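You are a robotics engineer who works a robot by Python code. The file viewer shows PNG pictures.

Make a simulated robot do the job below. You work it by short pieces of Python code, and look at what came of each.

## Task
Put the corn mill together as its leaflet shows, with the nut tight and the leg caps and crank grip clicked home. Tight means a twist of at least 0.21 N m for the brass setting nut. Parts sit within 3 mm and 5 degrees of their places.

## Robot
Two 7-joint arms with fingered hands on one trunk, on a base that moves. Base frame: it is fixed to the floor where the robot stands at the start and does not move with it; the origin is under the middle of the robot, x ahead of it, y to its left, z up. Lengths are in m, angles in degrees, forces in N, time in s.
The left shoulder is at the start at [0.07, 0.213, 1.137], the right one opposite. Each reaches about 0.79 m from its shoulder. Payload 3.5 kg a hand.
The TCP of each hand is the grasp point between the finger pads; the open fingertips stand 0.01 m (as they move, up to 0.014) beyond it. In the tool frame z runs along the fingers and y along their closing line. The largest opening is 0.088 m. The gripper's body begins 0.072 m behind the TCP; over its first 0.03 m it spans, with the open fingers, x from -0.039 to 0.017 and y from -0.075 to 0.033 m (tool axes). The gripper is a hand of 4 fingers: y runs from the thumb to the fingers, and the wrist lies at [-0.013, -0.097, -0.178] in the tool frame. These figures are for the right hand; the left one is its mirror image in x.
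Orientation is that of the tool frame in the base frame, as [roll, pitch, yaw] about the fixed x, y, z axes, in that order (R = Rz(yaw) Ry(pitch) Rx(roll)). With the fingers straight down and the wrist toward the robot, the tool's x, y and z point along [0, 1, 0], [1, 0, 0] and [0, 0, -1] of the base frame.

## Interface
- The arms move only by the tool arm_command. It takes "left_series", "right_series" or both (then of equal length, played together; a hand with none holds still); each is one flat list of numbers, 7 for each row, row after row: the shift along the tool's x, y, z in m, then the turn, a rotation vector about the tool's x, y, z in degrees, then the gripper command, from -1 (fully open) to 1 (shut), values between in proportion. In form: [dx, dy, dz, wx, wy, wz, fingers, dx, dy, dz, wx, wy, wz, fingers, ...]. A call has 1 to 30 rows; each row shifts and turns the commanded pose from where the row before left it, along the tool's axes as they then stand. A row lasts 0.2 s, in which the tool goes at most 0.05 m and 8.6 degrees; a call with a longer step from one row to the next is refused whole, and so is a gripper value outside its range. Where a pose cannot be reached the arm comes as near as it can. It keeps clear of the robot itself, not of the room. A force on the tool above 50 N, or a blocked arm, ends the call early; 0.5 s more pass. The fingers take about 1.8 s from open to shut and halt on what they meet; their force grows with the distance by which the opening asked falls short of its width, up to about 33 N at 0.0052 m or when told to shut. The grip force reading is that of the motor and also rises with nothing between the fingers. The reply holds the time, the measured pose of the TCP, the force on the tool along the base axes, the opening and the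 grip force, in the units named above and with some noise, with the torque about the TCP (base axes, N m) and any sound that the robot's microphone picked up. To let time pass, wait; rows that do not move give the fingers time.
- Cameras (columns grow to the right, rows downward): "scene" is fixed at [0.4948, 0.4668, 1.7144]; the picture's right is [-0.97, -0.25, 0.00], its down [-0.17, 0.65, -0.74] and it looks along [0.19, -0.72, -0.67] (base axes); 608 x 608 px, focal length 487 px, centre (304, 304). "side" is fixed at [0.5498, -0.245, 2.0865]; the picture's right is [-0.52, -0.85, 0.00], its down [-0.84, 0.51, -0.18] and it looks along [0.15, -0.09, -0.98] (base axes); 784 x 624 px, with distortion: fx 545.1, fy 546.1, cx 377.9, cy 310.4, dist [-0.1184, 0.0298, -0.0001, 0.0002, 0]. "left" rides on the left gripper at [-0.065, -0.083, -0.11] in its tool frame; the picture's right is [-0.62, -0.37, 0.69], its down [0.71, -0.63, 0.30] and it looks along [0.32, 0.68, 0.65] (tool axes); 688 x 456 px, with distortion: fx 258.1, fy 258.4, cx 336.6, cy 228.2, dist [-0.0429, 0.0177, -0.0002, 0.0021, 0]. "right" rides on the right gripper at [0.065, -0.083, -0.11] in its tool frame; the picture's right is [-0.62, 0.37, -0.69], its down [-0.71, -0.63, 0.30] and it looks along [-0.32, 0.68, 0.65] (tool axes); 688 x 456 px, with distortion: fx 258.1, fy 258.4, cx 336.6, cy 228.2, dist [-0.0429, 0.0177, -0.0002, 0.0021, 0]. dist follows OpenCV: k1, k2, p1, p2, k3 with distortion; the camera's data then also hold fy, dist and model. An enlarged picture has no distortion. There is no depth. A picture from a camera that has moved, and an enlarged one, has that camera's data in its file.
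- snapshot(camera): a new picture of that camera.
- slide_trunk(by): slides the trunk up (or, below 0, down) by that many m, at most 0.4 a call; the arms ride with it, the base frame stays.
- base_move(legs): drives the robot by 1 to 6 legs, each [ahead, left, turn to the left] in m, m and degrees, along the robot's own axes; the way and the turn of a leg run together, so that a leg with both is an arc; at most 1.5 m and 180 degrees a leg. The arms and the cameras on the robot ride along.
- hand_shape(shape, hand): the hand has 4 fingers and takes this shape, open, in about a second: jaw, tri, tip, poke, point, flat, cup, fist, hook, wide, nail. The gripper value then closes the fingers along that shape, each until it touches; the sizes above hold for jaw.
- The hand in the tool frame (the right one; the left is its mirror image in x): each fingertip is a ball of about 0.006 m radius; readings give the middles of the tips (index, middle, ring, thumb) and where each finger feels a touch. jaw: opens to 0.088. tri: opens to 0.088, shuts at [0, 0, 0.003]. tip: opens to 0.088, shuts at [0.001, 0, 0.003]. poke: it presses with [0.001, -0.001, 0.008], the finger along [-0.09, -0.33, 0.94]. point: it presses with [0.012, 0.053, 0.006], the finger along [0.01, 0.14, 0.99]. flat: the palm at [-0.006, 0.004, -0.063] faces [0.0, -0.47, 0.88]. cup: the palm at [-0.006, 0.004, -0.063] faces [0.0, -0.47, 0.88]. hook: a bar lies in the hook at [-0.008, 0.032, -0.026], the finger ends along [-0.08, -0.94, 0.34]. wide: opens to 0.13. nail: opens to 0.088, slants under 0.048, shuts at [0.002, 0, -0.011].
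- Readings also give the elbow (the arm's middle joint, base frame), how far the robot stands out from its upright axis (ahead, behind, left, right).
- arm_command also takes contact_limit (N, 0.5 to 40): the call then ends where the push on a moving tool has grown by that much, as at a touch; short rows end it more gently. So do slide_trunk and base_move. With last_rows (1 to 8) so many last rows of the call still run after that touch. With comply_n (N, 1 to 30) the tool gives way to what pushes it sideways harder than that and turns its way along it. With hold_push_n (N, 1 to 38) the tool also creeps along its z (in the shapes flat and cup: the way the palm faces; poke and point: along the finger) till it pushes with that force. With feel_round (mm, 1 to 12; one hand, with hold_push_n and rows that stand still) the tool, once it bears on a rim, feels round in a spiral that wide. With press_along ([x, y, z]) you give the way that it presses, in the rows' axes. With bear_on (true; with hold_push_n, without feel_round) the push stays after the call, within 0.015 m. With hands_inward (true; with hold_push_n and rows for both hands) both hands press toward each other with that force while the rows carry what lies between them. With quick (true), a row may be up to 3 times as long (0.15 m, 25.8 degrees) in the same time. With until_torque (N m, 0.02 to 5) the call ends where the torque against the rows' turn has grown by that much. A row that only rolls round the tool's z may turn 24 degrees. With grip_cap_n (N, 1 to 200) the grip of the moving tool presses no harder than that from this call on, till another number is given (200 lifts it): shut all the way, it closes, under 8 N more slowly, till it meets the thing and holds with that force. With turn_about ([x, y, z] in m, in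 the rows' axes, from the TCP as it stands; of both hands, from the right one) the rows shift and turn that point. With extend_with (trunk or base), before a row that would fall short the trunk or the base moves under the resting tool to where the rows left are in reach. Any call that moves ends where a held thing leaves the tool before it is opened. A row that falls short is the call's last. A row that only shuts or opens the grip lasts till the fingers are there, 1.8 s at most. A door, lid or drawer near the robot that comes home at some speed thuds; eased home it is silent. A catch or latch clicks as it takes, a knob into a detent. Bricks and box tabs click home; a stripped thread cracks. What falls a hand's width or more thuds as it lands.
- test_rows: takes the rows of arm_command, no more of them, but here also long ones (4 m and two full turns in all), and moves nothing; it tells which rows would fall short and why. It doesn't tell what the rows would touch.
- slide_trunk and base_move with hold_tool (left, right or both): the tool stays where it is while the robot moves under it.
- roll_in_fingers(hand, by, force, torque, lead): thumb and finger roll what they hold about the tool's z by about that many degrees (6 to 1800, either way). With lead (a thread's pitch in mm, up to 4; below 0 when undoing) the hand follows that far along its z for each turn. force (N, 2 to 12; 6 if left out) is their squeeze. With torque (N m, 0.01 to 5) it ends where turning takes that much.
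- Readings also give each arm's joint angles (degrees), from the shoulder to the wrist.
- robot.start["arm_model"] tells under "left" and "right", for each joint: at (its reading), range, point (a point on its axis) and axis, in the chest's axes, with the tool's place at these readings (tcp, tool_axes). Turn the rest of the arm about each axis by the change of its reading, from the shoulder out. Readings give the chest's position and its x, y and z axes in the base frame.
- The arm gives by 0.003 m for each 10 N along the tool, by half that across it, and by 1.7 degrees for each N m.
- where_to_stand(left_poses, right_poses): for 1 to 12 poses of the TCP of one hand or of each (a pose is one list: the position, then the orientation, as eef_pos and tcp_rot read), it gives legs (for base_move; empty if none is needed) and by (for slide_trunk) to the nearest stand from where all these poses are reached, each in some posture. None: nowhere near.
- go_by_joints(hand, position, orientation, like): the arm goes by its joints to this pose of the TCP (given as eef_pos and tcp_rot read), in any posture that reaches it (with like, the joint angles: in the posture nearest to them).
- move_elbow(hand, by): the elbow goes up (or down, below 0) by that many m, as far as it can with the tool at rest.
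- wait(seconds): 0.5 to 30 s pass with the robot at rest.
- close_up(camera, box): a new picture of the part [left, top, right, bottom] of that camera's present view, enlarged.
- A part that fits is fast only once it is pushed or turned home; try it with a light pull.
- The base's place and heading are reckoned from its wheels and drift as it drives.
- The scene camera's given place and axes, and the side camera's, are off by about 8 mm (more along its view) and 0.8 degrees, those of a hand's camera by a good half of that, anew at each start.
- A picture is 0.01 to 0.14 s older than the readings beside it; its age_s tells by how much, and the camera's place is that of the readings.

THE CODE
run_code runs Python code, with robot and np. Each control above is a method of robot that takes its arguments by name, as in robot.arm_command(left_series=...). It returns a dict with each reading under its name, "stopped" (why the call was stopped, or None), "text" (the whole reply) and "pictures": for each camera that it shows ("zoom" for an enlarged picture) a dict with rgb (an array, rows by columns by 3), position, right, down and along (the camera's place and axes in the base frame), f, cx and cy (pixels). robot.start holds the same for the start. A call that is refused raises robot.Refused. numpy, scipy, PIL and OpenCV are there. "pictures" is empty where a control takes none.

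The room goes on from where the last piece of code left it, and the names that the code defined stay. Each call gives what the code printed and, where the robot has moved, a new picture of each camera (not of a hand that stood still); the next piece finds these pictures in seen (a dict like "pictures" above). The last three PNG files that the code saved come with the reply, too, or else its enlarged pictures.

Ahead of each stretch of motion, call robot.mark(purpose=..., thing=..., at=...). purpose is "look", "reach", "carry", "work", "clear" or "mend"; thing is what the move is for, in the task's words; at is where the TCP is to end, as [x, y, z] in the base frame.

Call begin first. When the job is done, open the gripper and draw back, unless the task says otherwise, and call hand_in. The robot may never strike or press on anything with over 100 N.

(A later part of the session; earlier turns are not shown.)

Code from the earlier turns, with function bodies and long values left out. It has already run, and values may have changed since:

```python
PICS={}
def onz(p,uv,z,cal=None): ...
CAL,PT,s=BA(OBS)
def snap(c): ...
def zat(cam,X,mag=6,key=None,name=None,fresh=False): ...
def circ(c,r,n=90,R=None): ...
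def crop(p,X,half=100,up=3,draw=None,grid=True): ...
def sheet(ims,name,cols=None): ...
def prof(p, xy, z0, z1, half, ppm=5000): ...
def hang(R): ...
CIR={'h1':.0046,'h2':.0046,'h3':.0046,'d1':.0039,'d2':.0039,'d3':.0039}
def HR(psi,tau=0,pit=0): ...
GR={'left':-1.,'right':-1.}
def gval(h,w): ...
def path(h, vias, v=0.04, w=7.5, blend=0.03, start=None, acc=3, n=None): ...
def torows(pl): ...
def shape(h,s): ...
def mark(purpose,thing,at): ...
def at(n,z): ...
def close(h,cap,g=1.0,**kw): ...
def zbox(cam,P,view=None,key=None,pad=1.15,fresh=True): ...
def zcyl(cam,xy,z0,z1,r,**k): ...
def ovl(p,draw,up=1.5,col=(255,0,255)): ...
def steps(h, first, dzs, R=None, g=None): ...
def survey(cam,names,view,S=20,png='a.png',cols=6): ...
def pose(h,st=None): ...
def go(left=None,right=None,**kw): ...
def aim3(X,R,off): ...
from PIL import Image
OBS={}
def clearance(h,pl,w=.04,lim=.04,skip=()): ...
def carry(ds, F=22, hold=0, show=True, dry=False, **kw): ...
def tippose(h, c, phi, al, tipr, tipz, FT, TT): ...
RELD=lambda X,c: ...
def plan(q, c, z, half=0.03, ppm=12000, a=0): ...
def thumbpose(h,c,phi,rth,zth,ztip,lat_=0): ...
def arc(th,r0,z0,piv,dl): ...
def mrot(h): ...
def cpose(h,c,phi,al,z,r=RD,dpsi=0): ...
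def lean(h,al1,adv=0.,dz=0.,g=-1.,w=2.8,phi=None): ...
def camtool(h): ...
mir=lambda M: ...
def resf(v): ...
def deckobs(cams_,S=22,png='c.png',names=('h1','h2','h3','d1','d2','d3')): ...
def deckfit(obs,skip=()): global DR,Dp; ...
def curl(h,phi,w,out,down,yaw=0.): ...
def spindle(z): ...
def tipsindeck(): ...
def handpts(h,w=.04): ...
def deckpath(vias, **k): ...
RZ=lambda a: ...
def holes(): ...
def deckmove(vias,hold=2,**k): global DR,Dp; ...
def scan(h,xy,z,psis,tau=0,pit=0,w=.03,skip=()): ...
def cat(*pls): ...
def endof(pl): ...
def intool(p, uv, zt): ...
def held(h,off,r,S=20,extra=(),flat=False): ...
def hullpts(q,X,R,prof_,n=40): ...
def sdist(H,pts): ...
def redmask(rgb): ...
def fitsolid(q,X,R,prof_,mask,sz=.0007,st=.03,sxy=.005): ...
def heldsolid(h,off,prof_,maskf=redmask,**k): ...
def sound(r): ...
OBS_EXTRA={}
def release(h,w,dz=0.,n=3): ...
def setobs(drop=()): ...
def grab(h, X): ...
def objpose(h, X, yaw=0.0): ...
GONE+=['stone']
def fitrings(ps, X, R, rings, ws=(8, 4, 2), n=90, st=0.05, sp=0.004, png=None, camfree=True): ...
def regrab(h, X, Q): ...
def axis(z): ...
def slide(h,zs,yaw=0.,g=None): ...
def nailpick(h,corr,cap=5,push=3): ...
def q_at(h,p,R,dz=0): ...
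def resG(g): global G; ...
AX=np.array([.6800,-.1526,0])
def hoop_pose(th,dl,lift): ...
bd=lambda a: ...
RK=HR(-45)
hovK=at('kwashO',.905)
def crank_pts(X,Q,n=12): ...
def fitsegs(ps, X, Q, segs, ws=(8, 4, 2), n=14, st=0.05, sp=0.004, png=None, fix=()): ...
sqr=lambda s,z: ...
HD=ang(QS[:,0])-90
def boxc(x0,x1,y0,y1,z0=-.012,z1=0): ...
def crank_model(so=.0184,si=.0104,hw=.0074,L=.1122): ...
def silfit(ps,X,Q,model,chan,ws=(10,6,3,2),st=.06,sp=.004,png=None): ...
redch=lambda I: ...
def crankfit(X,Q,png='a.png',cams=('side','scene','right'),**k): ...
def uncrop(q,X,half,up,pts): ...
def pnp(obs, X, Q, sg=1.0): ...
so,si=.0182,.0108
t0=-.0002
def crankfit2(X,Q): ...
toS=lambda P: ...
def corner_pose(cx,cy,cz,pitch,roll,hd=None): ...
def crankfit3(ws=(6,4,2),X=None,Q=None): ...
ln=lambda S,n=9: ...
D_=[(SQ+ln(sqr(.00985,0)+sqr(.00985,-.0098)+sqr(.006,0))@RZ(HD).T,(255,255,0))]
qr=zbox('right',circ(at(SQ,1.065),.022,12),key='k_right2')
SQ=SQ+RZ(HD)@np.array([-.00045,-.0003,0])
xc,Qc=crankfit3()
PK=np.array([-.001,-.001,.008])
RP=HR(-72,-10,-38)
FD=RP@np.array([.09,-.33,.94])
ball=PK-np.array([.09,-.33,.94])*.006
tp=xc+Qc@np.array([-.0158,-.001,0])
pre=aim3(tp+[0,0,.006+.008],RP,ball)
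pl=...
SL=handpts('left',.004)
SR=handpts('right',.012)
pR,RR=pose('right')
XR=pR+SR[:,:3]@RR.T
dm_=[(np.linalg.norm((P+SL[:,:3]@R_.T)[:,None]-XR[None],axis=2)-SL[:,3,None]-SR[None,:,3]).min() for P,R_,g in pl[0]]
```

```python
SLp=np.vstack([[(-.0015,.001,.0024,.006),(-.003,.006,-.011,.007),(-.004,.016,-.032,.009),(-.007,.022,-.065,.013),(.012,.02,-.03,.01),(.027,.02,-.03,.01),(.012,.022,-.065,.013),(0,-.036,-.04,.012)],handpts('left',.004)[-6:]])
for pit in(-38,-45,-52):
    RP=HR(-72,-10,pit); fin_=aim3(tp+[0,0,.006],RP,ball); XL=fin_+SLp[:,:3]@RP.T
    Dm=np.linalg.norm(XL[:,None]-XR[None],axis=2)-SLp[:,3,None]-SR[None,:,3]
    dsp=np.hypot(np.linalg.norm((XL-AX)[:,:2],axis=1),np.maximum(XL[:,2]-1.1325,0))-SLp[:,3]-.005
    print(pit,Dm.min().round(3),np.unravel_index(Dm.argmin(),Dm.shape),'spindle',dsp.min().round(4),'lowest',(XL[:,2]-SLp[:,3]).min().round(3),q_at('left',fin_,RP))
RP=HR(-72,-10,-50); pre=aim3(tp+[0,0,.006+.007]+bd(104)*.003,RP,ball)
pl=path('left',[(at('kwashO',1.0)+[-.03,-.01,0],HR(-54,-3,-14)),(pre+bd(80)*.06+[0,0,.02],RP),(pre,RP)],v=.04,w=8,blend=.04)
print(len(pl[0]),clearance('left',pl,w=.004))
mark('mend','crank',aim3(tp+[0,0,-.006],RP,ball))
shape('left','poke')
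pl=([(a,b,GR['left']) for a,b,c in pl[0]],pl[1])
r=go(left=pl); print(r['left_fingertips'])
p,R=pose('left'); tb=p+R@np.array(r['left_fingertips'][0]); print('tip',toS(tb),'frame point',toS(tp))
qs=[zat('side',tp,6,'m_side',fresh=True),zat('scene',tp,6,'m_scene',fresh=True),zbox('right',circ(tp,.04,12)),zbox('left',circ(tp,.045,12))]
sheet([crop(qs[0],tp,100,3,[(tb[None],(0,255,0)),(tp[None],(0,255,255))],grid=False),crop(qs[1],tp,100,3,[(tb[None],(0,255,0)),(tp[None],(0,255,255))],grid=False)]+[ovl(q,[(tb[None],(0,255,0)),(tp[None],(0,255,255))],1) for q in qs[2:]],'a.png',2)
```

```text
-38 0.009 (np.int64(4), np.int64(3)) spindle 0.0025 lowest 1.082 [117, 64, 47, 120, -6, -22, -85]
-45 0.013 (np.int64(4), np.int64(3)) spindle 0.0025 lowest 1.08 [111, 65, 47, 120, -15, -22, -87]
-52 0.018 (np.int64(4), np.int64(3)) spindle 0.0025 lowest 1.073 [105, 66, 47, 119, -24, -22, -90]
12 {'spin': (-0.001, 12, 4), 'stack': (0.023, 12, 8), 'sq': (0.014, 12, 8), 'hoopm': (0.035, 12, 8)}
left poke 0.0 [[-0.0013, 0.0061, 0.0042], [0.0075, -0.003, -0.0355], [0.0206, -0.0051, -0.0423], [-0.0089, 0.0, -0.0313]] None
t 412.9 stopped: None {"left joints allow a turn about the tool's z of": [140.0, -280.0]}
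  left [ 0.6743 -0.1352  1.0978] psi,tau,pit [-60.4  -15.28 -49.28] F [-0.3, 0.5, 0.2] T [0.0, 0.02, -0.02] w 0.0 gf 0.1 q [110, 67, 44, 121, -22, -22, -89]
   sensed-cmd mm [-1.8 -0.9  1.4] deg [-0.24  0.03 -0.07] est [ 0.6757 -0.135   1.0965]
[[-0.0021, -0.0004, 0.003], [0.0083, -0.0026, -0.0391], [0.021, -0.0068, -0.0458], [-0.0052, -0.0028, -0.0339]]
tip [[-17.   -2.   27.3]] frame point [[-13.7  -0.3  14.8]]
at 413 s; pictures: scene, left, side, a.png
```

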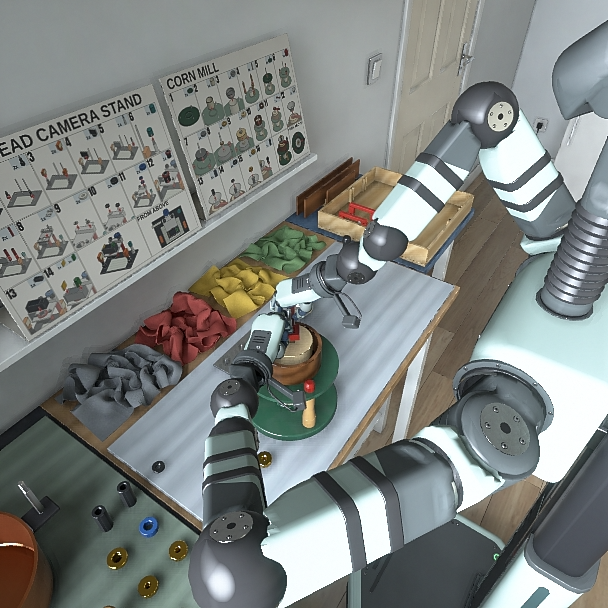

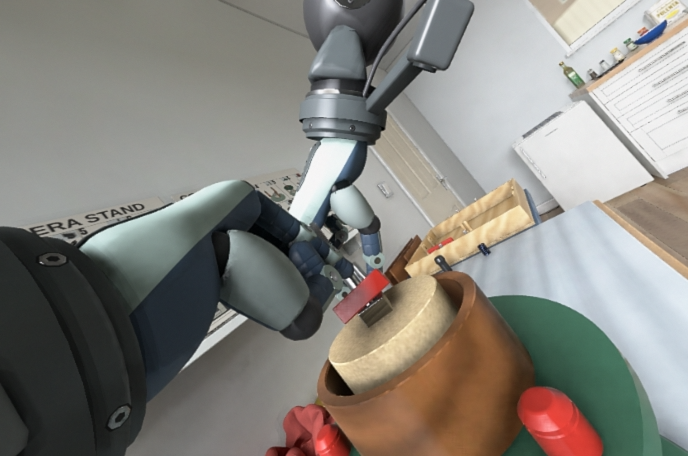

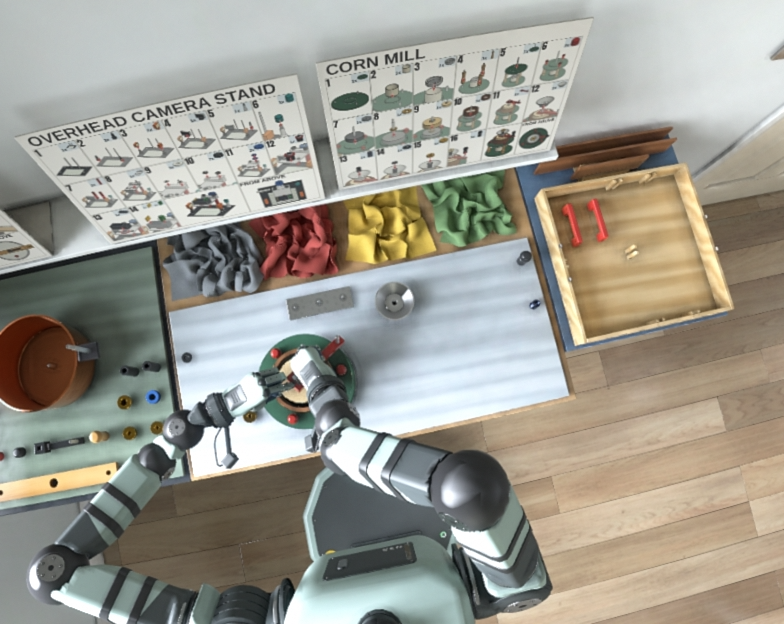

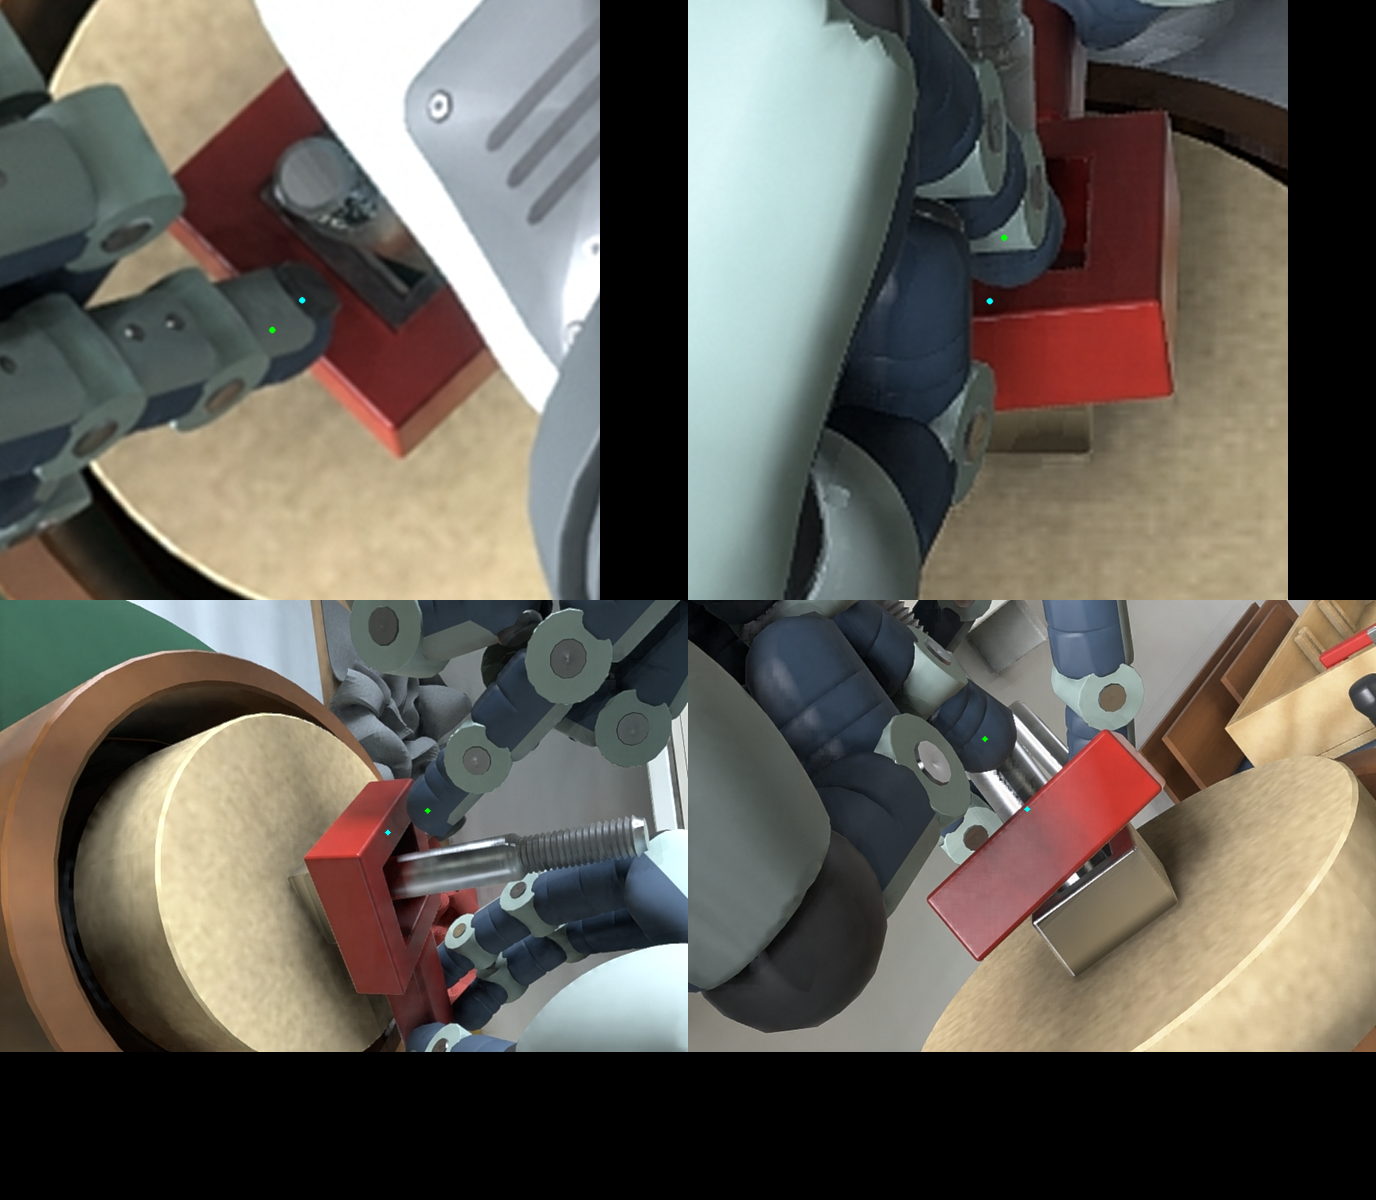

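```python
p,R=pose('left'); ex=bd(HD)
P_=[p+ex*a+[0,0,-z] for a,z in[(.001,.003),(.0015,.0055),(.0015,.007),(.0014,.0085),(.0013,.010),(.0012,.0115),(.001,.013),(.0009,.0145),(.0008,.016),(.0007,.0175),(.0006,.019),(.0005,.0205),(.0005,.0215)]]
r=go(left=([(a,R,GR['left']) for a in P_],(p,R)),contact_limit=6)
print(r.get('right_force'),r.get('right_touch'))
p,R=pose('left'); tb=p+R@np.array(r['left_fingertips'][0]); print('tip',toS(tb))
snap('side');snap('scene')
qs=[zat('side',at(SQ,1.07)+ex*.04,6,'m_side'),zat('scene',tp,6,'m_scene'),zbox('right',circ(at(SQ,1.065),.04,12)),zbox('left',circ(at(SQ,1.065),.045,12))]
D_=[(at(SQ,1.0693)+ln(sqr(so,t0)+sqr(so,-.0118)+[((.085,.0072,-.0002),(.112,.0072,-.0002)),((.112,.0072,-.0002),(.112,-.0072,-.0002))])@RZ(HD).T,(0,255,255))]
sheet([ovl(qs[0],D_,1),crop(qs[1],at(SQ,1.069),100,3,D_,grid=False)]+[ovl(q,D_,1) for q in qs[2:]],'a.png',2)
```

```text
t 415.9 stopped: None {'left_touch': [[-0.001, -0.0005, 0.006], None, None, None], "left joints allow a turn about the tool's z of": [140.0, -280.0]}
  left [ 0.6756 -0.1329  1.0752] psi,tau,pit [-60.46 -15.31 -49.38] F [0.6, -1.3, 1.3] T [0.0, 0.03, -0.01] w 0.0 gf 0.2 q [106, 65, 43, 119, -25, -23, -91]
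   sensed-cmd mm [ 0.   1.3 -0.4] deg [-0.28 -0.03 -0.1 ] est [ 0.6758 -0.1351  1.0748]
None [[0.0051, 0.0068, 0.0029], [-0.0081, 0.0065, 0.0075], None, [-0.0001, -0.0091, 0.0021]]
tip [[-14.2  -1.2   7.3]]
at 416 s; pictures: scene, left, side, a.png
```

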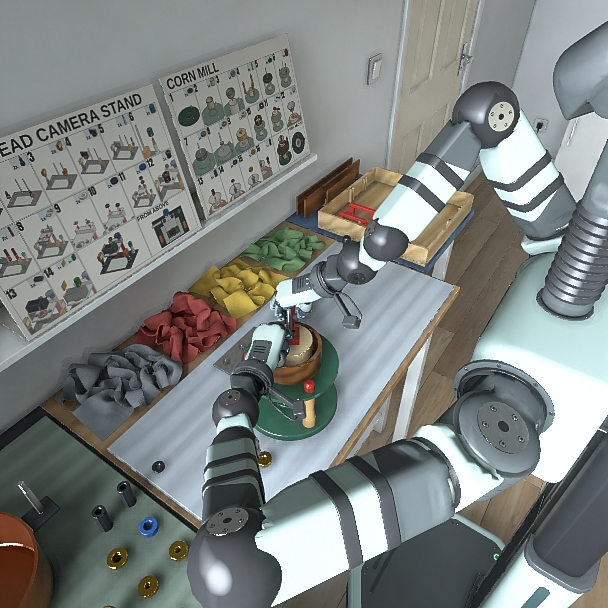

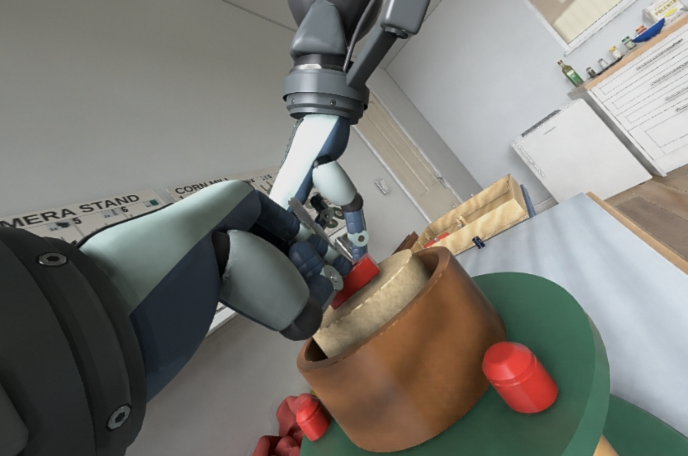

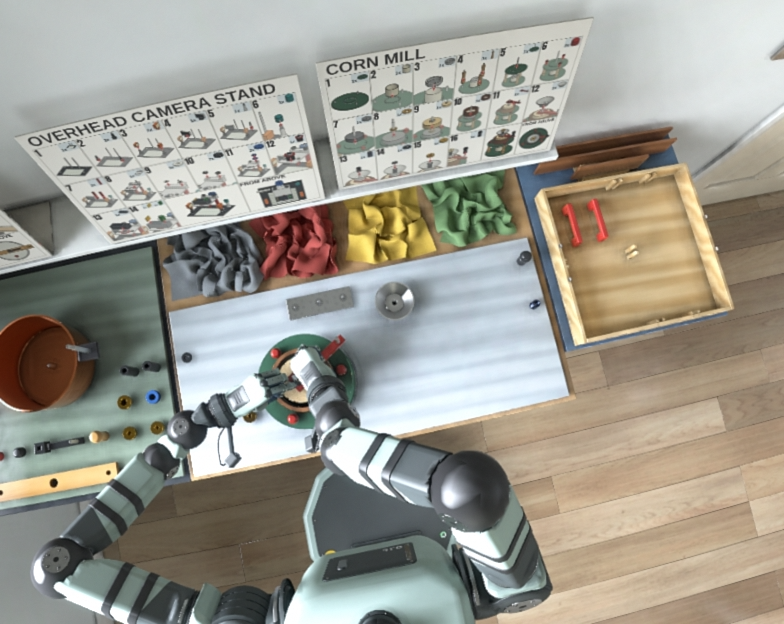

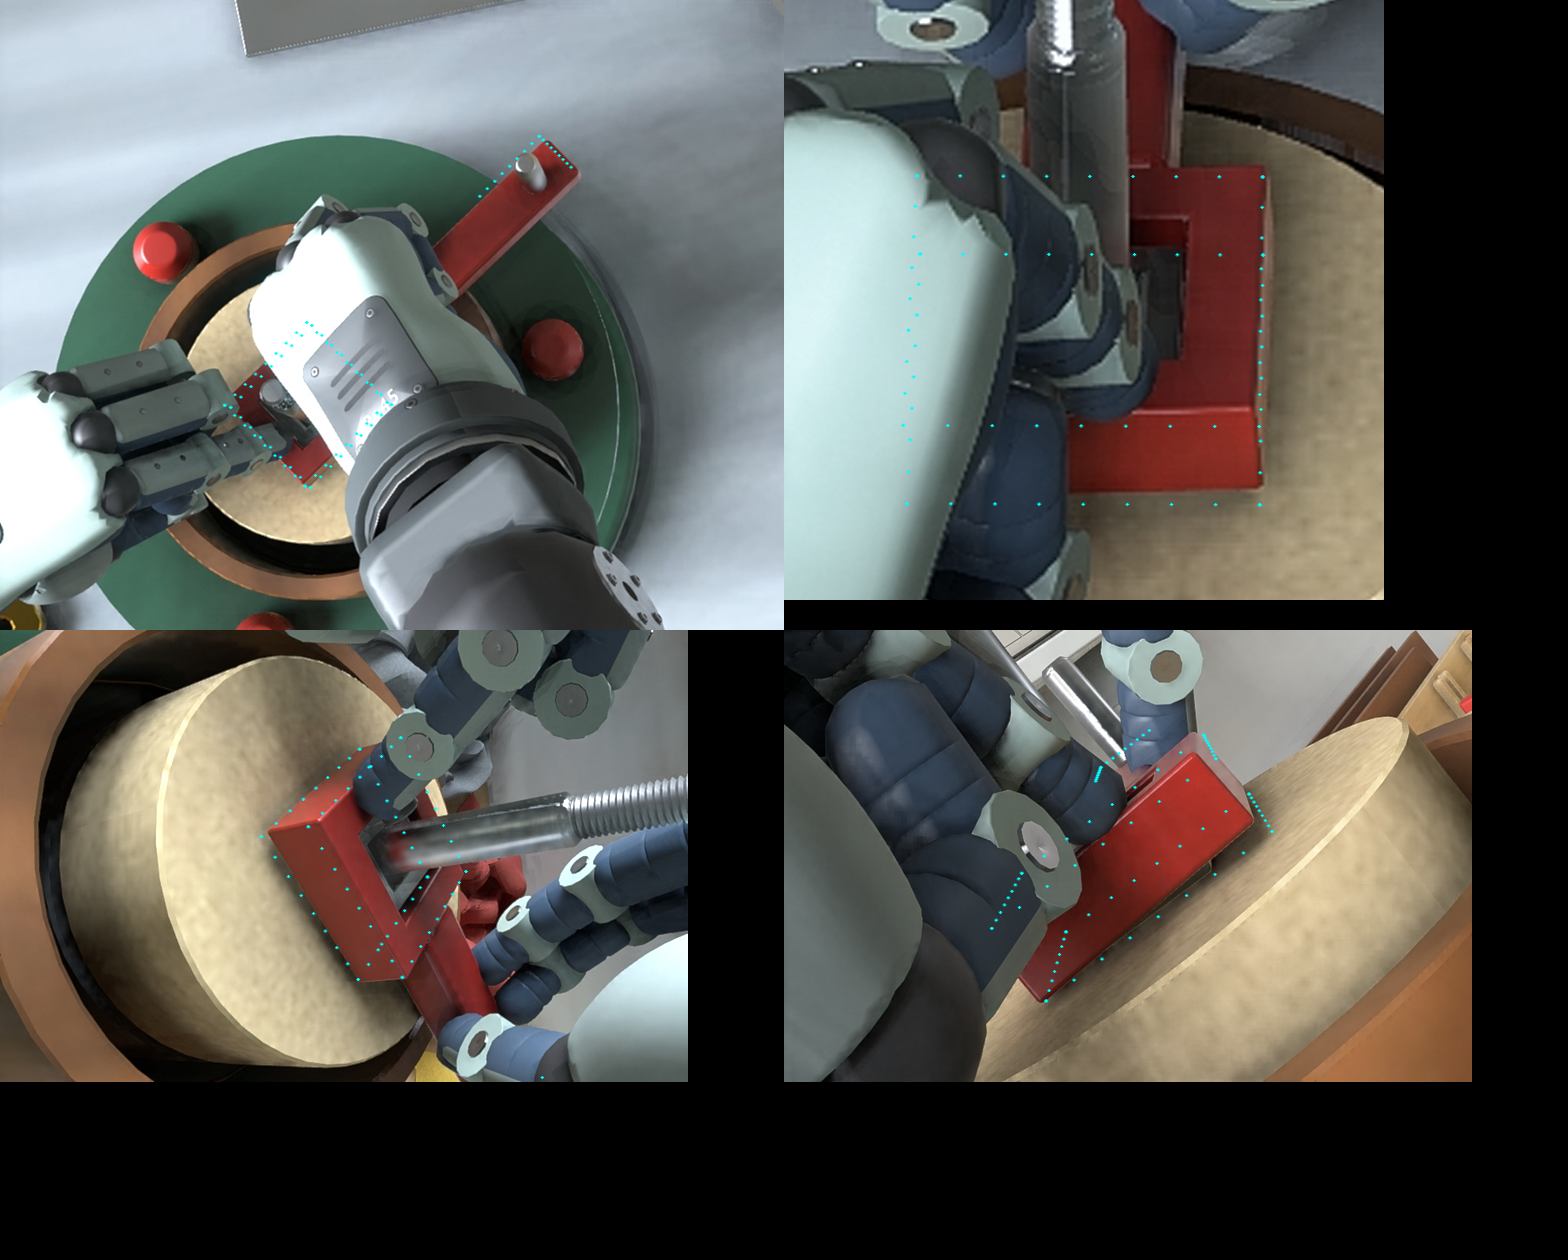

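```python
r=go(right=release('right',.032,0,4))
p,R=pose('left')
r=go(left=steps('left',p-[0,0,.001],[.001,.001,.001]),contact_limit=3)
p,R=pose('left'); tb=p+R@np.array(r['left_fingertips'][0]); print('tip',toS(tb))
snap('side');snap('scene')
qs=[zat('side',at(SQ,1.07)+ex*.04,6,'m_side'),zat('scene',tp,6,'m_scene'),zbox('right',circ(at(SQ,1.065),.04,12)),zbox('left',circ(at(SQ,1.065),.045,12))]
sheet([ovl(qs[0],D_,1),crop(qs[1],at(SQ,1.069),100,3,D_,grid=False)]+[ovl(q,D_,1) for q in qs[2:]],'a.png',2)
```

```text
t 417.9 stopped: None {'right_mean force': [-0.18, 0.38, -0.38], "right joints allow a turn about the tool's z of": [10.0, -120.0]}
  right [ 0.6914 -0.1976  1.072 ] psi,tau,pit [ 35.06 -18.5   -5.88] F [0.0, -0.4, -0.2] T [0.0, -0.05, 0.0] w 0.0319 gf 0.0 q [146, -9, 48, 116, 36, 12, -10]
   sensed-cmd mm [ 0.4 -0.1  0.1] deg [ 0.02 -0.02  0.04] est [ 0.6913 -0.198   1.0718]
t 419.4 stopped: stopped in row 4 (left hand): the force on the tool changed by as much as was asked; the commanded pose now lies on the row's line, as far along as the tool got {'left_touch': [[-0.0015, -0.0025, 0.0053], None, None, None], "left joints allow a turn about the tool's z of": [140.0, -280.0]}
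  left [ 0.6759 -0.1341  1.0734] psi,tau,pit [-60.46 -15.31 -49.38] F [-0.1, -0.1, 2.9] T [0.0, 0.0, -0.02] w 0.0 gf 0.0 q [106, 65, 43, 119, -25, -23, -91]
   sensed-cmd mm [0.1 1.3 2.5] deg [-0.17 -0.03 -0.06] est [ 0.6758 -0.1344  1.0733]
tip [[-17.5  -1.1   5. ]]
at 419 s; pictures: scene, right, side, a.png
```

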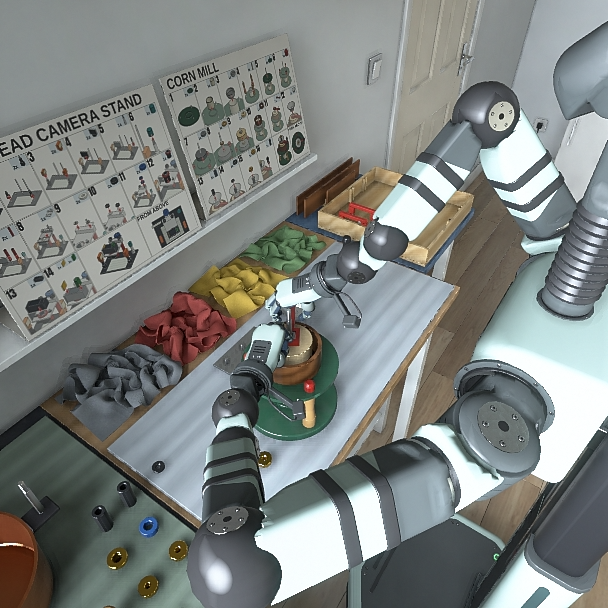

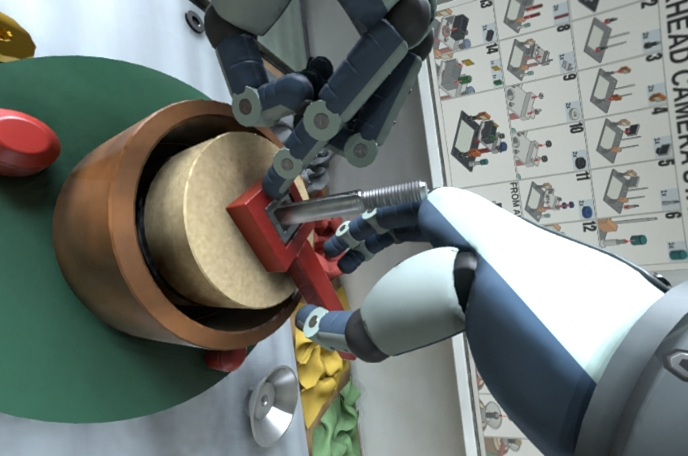

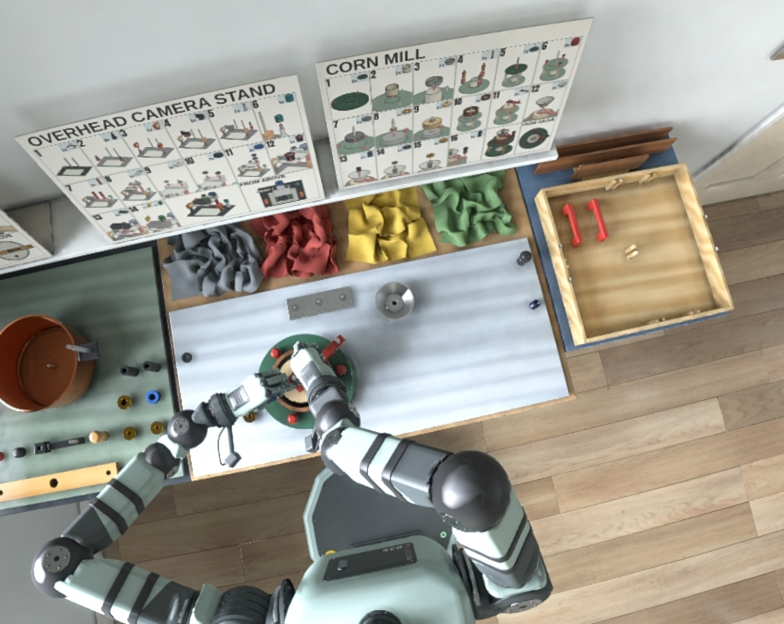

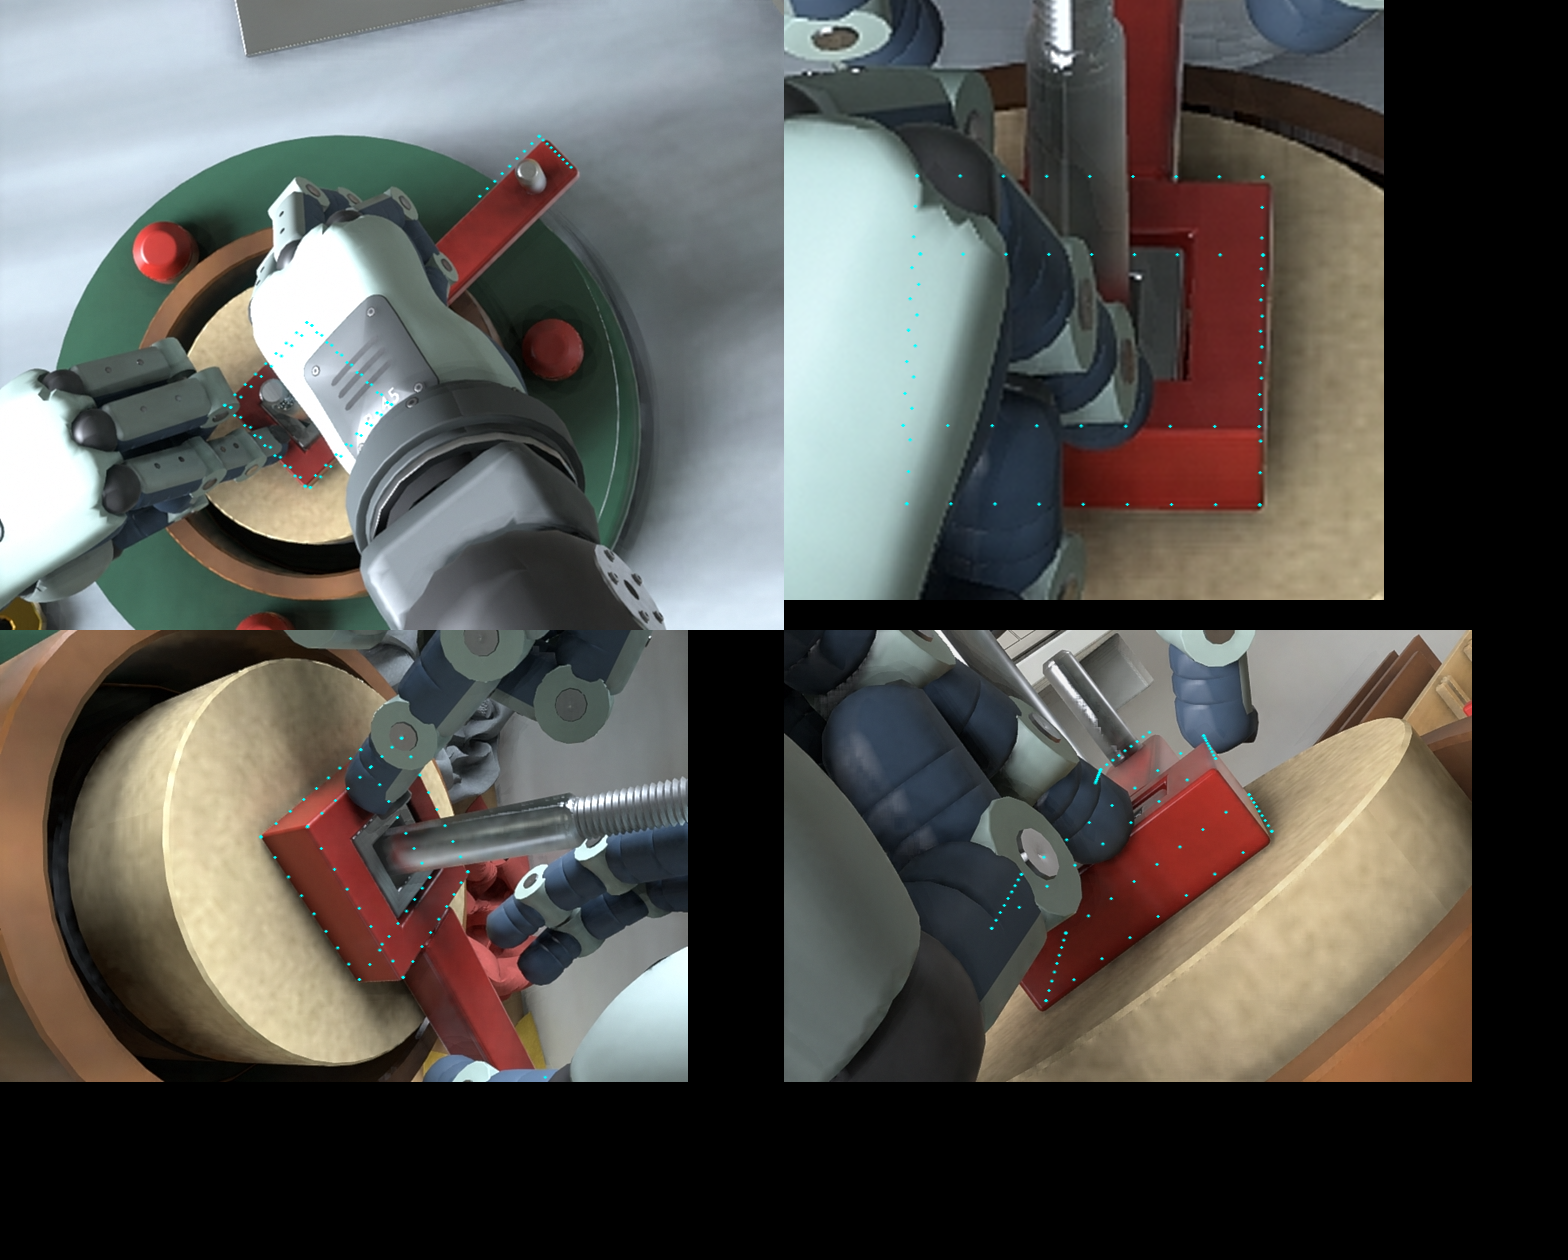

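```python
HD=-76.7; ex=bd(HD); PIN=SQ+ex*.1006
OBS_EXTRA['pin']=(PIN[:2],.004,1.098); OBS_EXTRA['sq']=(SQ[:2],.026,1.0695)
for i,a in enumerate(np.arange(.03,.111,.016)): OBS_EXTRA['bar%d'%i]=((SQ+ex*a)[:2],.009,1.0695)
def obsnow():
    setobs()
    for k in GONE: OBS.pop(k,None)
obsnow()
print(PT['hopperI'],CIR['hopperI'])
RO=HR(10); HOFF=np.array([-.004,0,0]); hovO=aim3(at('hopperI',.932),RO,HOFF)
p,R=pose('right')
plR=path('right',[(p+ex*.006+[0,0,.02],R),(p+ex*.035+[0,0,.058],HR(30,-8,-3)),(at(hovO,1.10)+[-.01,.06,0],HR(18,0,0),-1),(hovO,RO)],v=.04,blend=.04)
p,R=pose('left')
plL=path('left',[(p+bd(90)*.015+[0,0,.018],R),(p+bd(75)*.09+[0,0,.025],R),(at('kwashO',1.0)+[-.03,-.01,0],HR(-52,-2,-10)),(hovK,RK)],v=.04,w=8,blend=.04)
print(len(plR[0]),clearance('right',plR,w=.04),len(plL[0]),clearance('left',plL,w=.004))
mark('clear','crank',hovO)
r=go(left=plL,right=plR)
mark('reach','hopper',aim3(at('hopperI',.906),RO,HOFF))
shape('right','wide')
xc,Qc=crankfit3(X=at(SQ,1.069),Q=RZ(HD))
o=survey('right',['hopperI'],'ho1',png=None); q=PICS[o['hopperI'][0]]; print((onz(q,o['hopperI'][1],PT['hopperI'][2])-PT['hopperI'])*1000)
q=zcyl('right',PT['hopperI'],.87,.91,.05); q2=zat('scene',at('hopperI',.89),6,'ho_c',fresh=True)
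sheet([ovl(q,[circ(PT['hopperI'],.0411),circ(PT['hopperI'],.0435)],1.3),prof(q2,PT['hopperI'][:2],.84,.96,.055,5000)],'b.png',2)
```

```text
[ 0.7378 -0.4058  0.9088] 0.041106626849229486
12 {'spin': (0.001, 0, 3), 'stack': (0.006, 0, 0), 'sq': (0.016, 0, 0), 'hoopm': (0.013, 0, 8), 'pin': (0.022, 4, 8), 'bar0': (0.013, 0, 0), 'bar1': (0.008, 0, 8), 'bar2': (0.012, 0, 8), 'bar3': (0.021, 1, 8), 'bar4': (0.033, 0, 4), 'bar5': (0.039, 10, 18), 'hopper': (0.013, 12, 0)} 13 {'spin': (-0.001, 0, 4), 'stack': (0.0, 0, 8), 'sq': (-0.007, 0, 8), 'hoopm': (0.012, 0, 8), 'bar0': (0.025, 0, 4)}
t 423.1 stopped: None {"left joints allow a turn about the tool's z of": [60.0, -150.0], "right joints allow a turn about the tool's z of": [90.0, -110.0]}
  left [0.8801 0.0635 0.9053] psi,tau,pit [-45.    0.1  -0.3] F [-0.7, 0.5, -0.5] T [-0.01, -0.01, 0.03] w 0.0 gf 0.0 q [107, 53, 35, 77, 12, -26, -93]
  right [ 0.738  -0.4     0.9319] psi,tau,pit [10.1  0.2 -0.2] F [0.0, 0.1, 0.6] T [-0.01, -0.01, -0.01] w 0.0871 gf 0.1 q [118, 16, 28, 95, 20, 12, -24]
   sensed-cmd mm [0.8 0.7 0.6] deg [-0.27 -0.14  0.07] est [0.8798 0.0634 0.9053]
   sensed-cmd mm [-0.4  1.2 -0.2] deg [ 0.19 -0.25  0.  ] est [ 0.7382 -0.4012  0.9319]
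right wide 0.1287 [[0.005, 0.067, -0.0097], [-0.0088, 0.0703, -0.0099], [-0.0248, 0.0634, -0.0092], [-0.001, -0.0702, -0.0117]] None
crank [ 0.6792 -0.1535  1.0691] heading -76.4 roll,pitch [ 0.3 -1. ]
 hole bottom corners [[10.7, 10.4, -10.4], [10.8, -10.6, -10.5], [-10.3, 10.3, -10.1], [-10.2, -10.7, -10.2]]
[0.366  0.8372 0.    ]
at 424 s; pictures: scene, right, left, side, a.png, b.png
```

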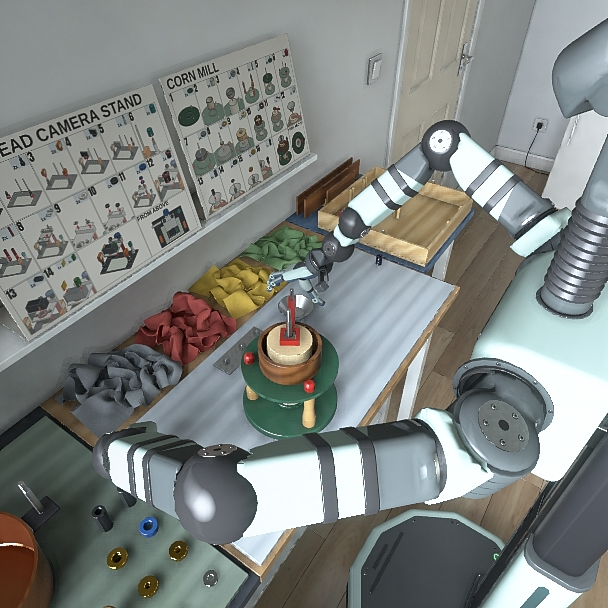

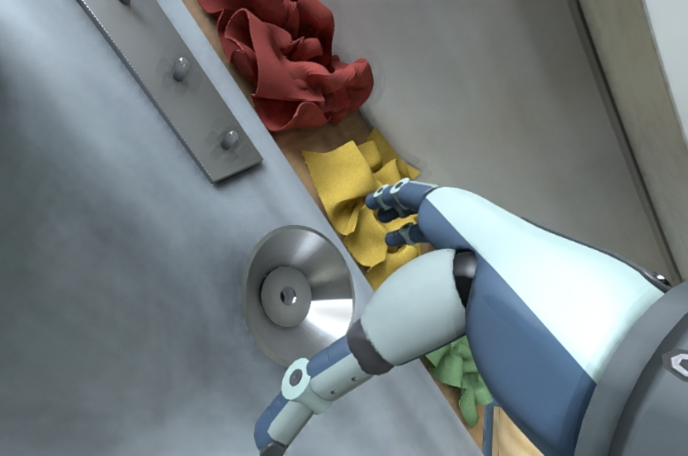

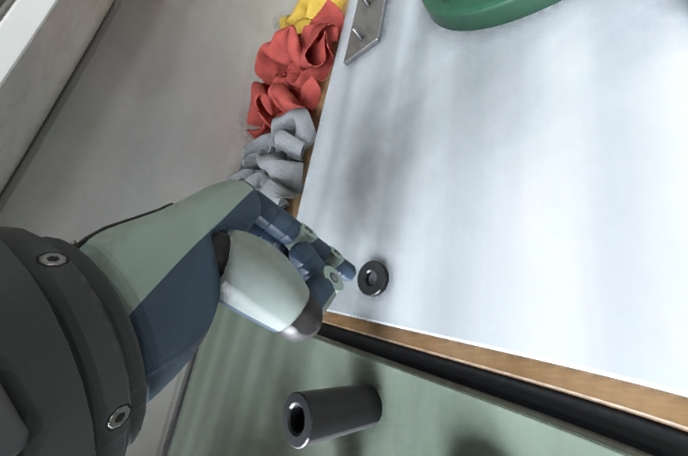

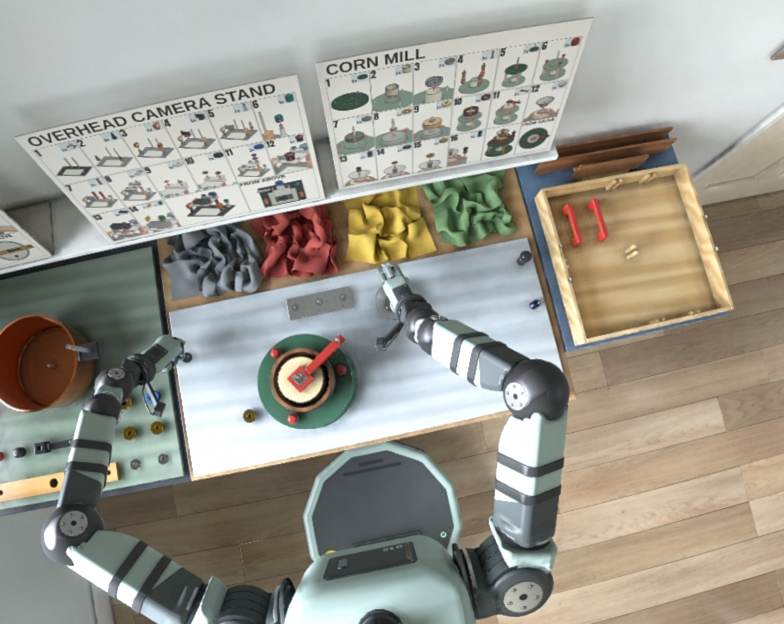

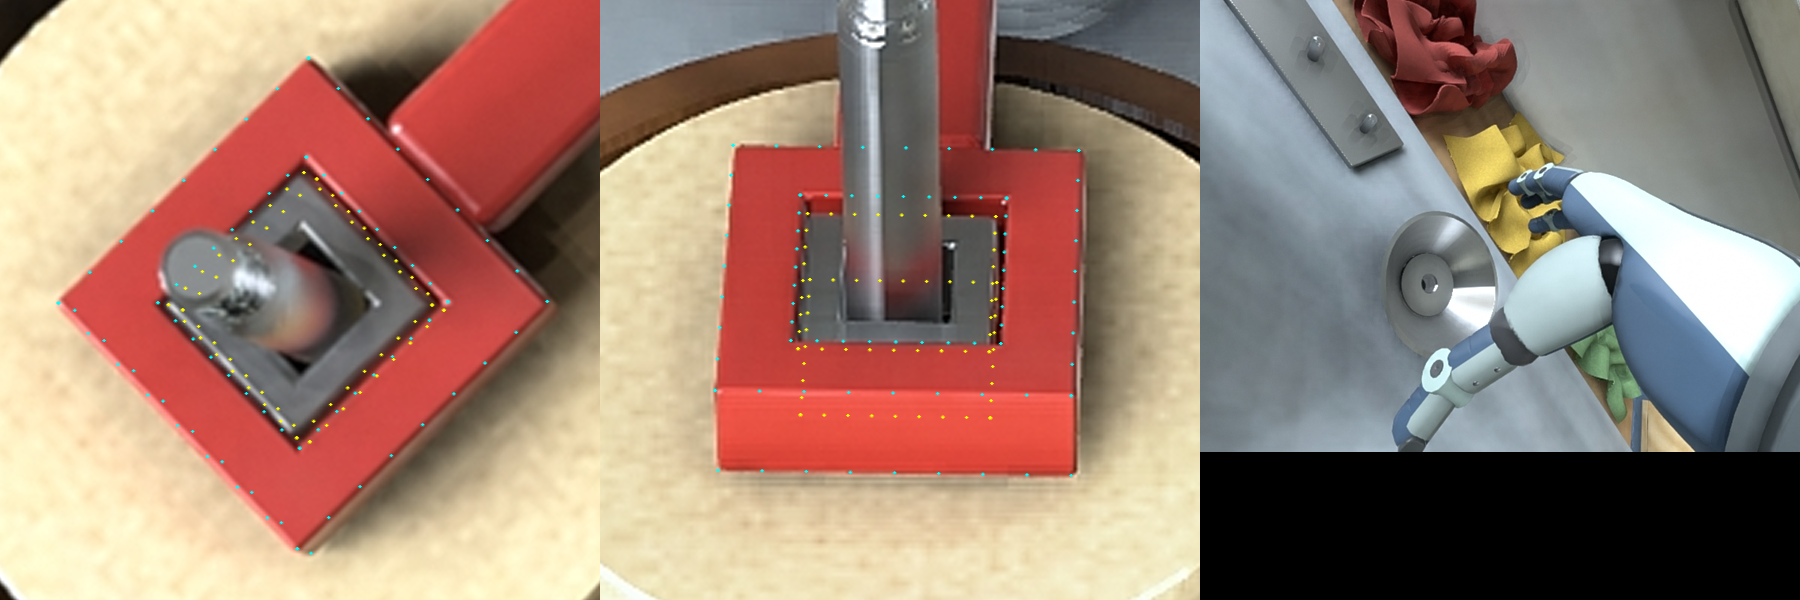

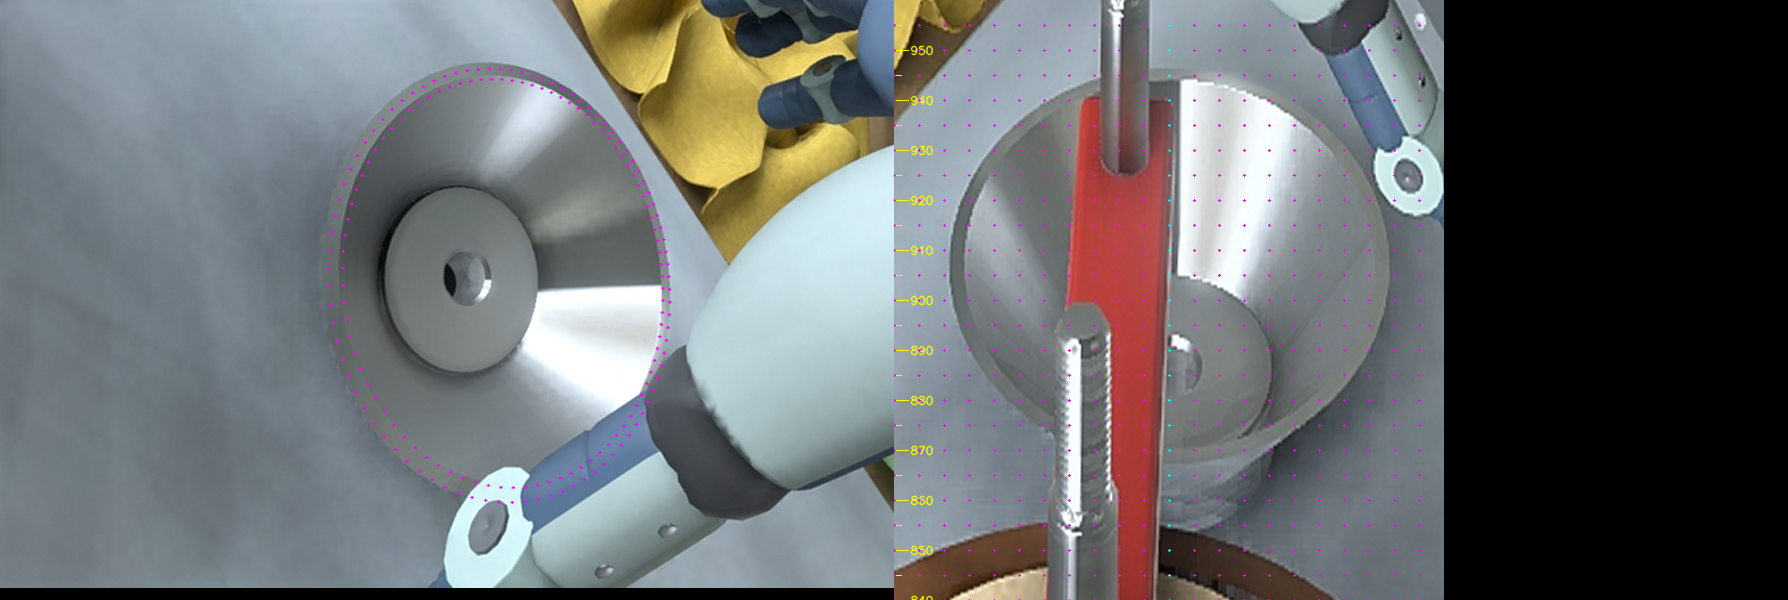

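```python
PT['hopperI']=np.array([.7380,-.4055,.9088])
finO=aim3(at('hopperI',.9035),RO,HOFF+[0,0,0])
pl=path('right',[(at(finO,.918),RO,gval('right',.108)),(finO,RO,gval('right',.102))],v=.006,acc=2); print(len(pl[0]))
r=go(right=pl,contact_limit=3); print(r['right_fingertips'])
if not r['stopped']:
    r=close('right',16); print(r.get('right_touch'))
ps=[zcyl(c,PT['hopperI'],.87,.915,.05,key='o_'+c) for c in('side','scene','right')]
RINGO=[(0,.0411),(0,.044),(-.0225,.0205)]
x,Q2=fitrings(ps,PT['hopperI'],np.eye(3),RINGO,ws=(8,5,3,2),png='a.png'); print((x-PT['hopperI'])*1000,np.degrees(Q2[:2,2]))
```

```text
6
t 425.8 stopped: None {"right joints allow a turn about the tool's z of": [80.0, -100.0]}
  right [ 0.7382 -0.4037  0.9038] psi,tau,pit [10.1  0.2 -0.1] F [-0.8, -0.2, 0.7] T [0.0, -0.01, -0.03] w 0.1027 gf 0.0 q [113, 15, 27, 93, 18, 14, -24]
   sensed-cmd mm [-0.1 -2.1 -0.4] deg [ 0.14 -0.1   0.04] est [ 0.7386 -0.4022  0.9034]
[[0.0054, 0.0549, -0.0009], [-0.0093, 0.0562, -0.0004], [-0.0233, 0.0568, -0.0038], [0.0003, -0.0584, -0.0021]]
t 427.1 stopped: None {'right_mean force': [-0.22, 0.23, 0.15], 'right_touch': [None, None, [-0.0217, 0.0379, -0.005], [0.0001, -0.0446, -0.0042]], "right joints allow a turn about the tool's z of": [80.0, -100.0]}
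  right [ 0.739  -0.4024  0.9028] psi,tau,pit [10.1  0.2 -0.1] F [-0.3, 0.5, -0.1] T [-0.03, 0.01, -0.03] w 0.0829 gf 11.2 q [113, 15, 27, 92, 18, 14, -24]
   tips [[0.005, 0.0511, 0.0011], [-0.0095, 0.042, 0.0022], [-0.0233, 0.0411, 0.0004], [0.0006, -0.053, -0.0002]]
[None, None, [-0.0217, 0.0379, -0.005], [0.0001, -0.0446, -0.0042]]
[-0.5544 -0.2542  0.1558] [-0.6049  0.4165]
at 427 s; pictures: scene, right, side, a.png
```

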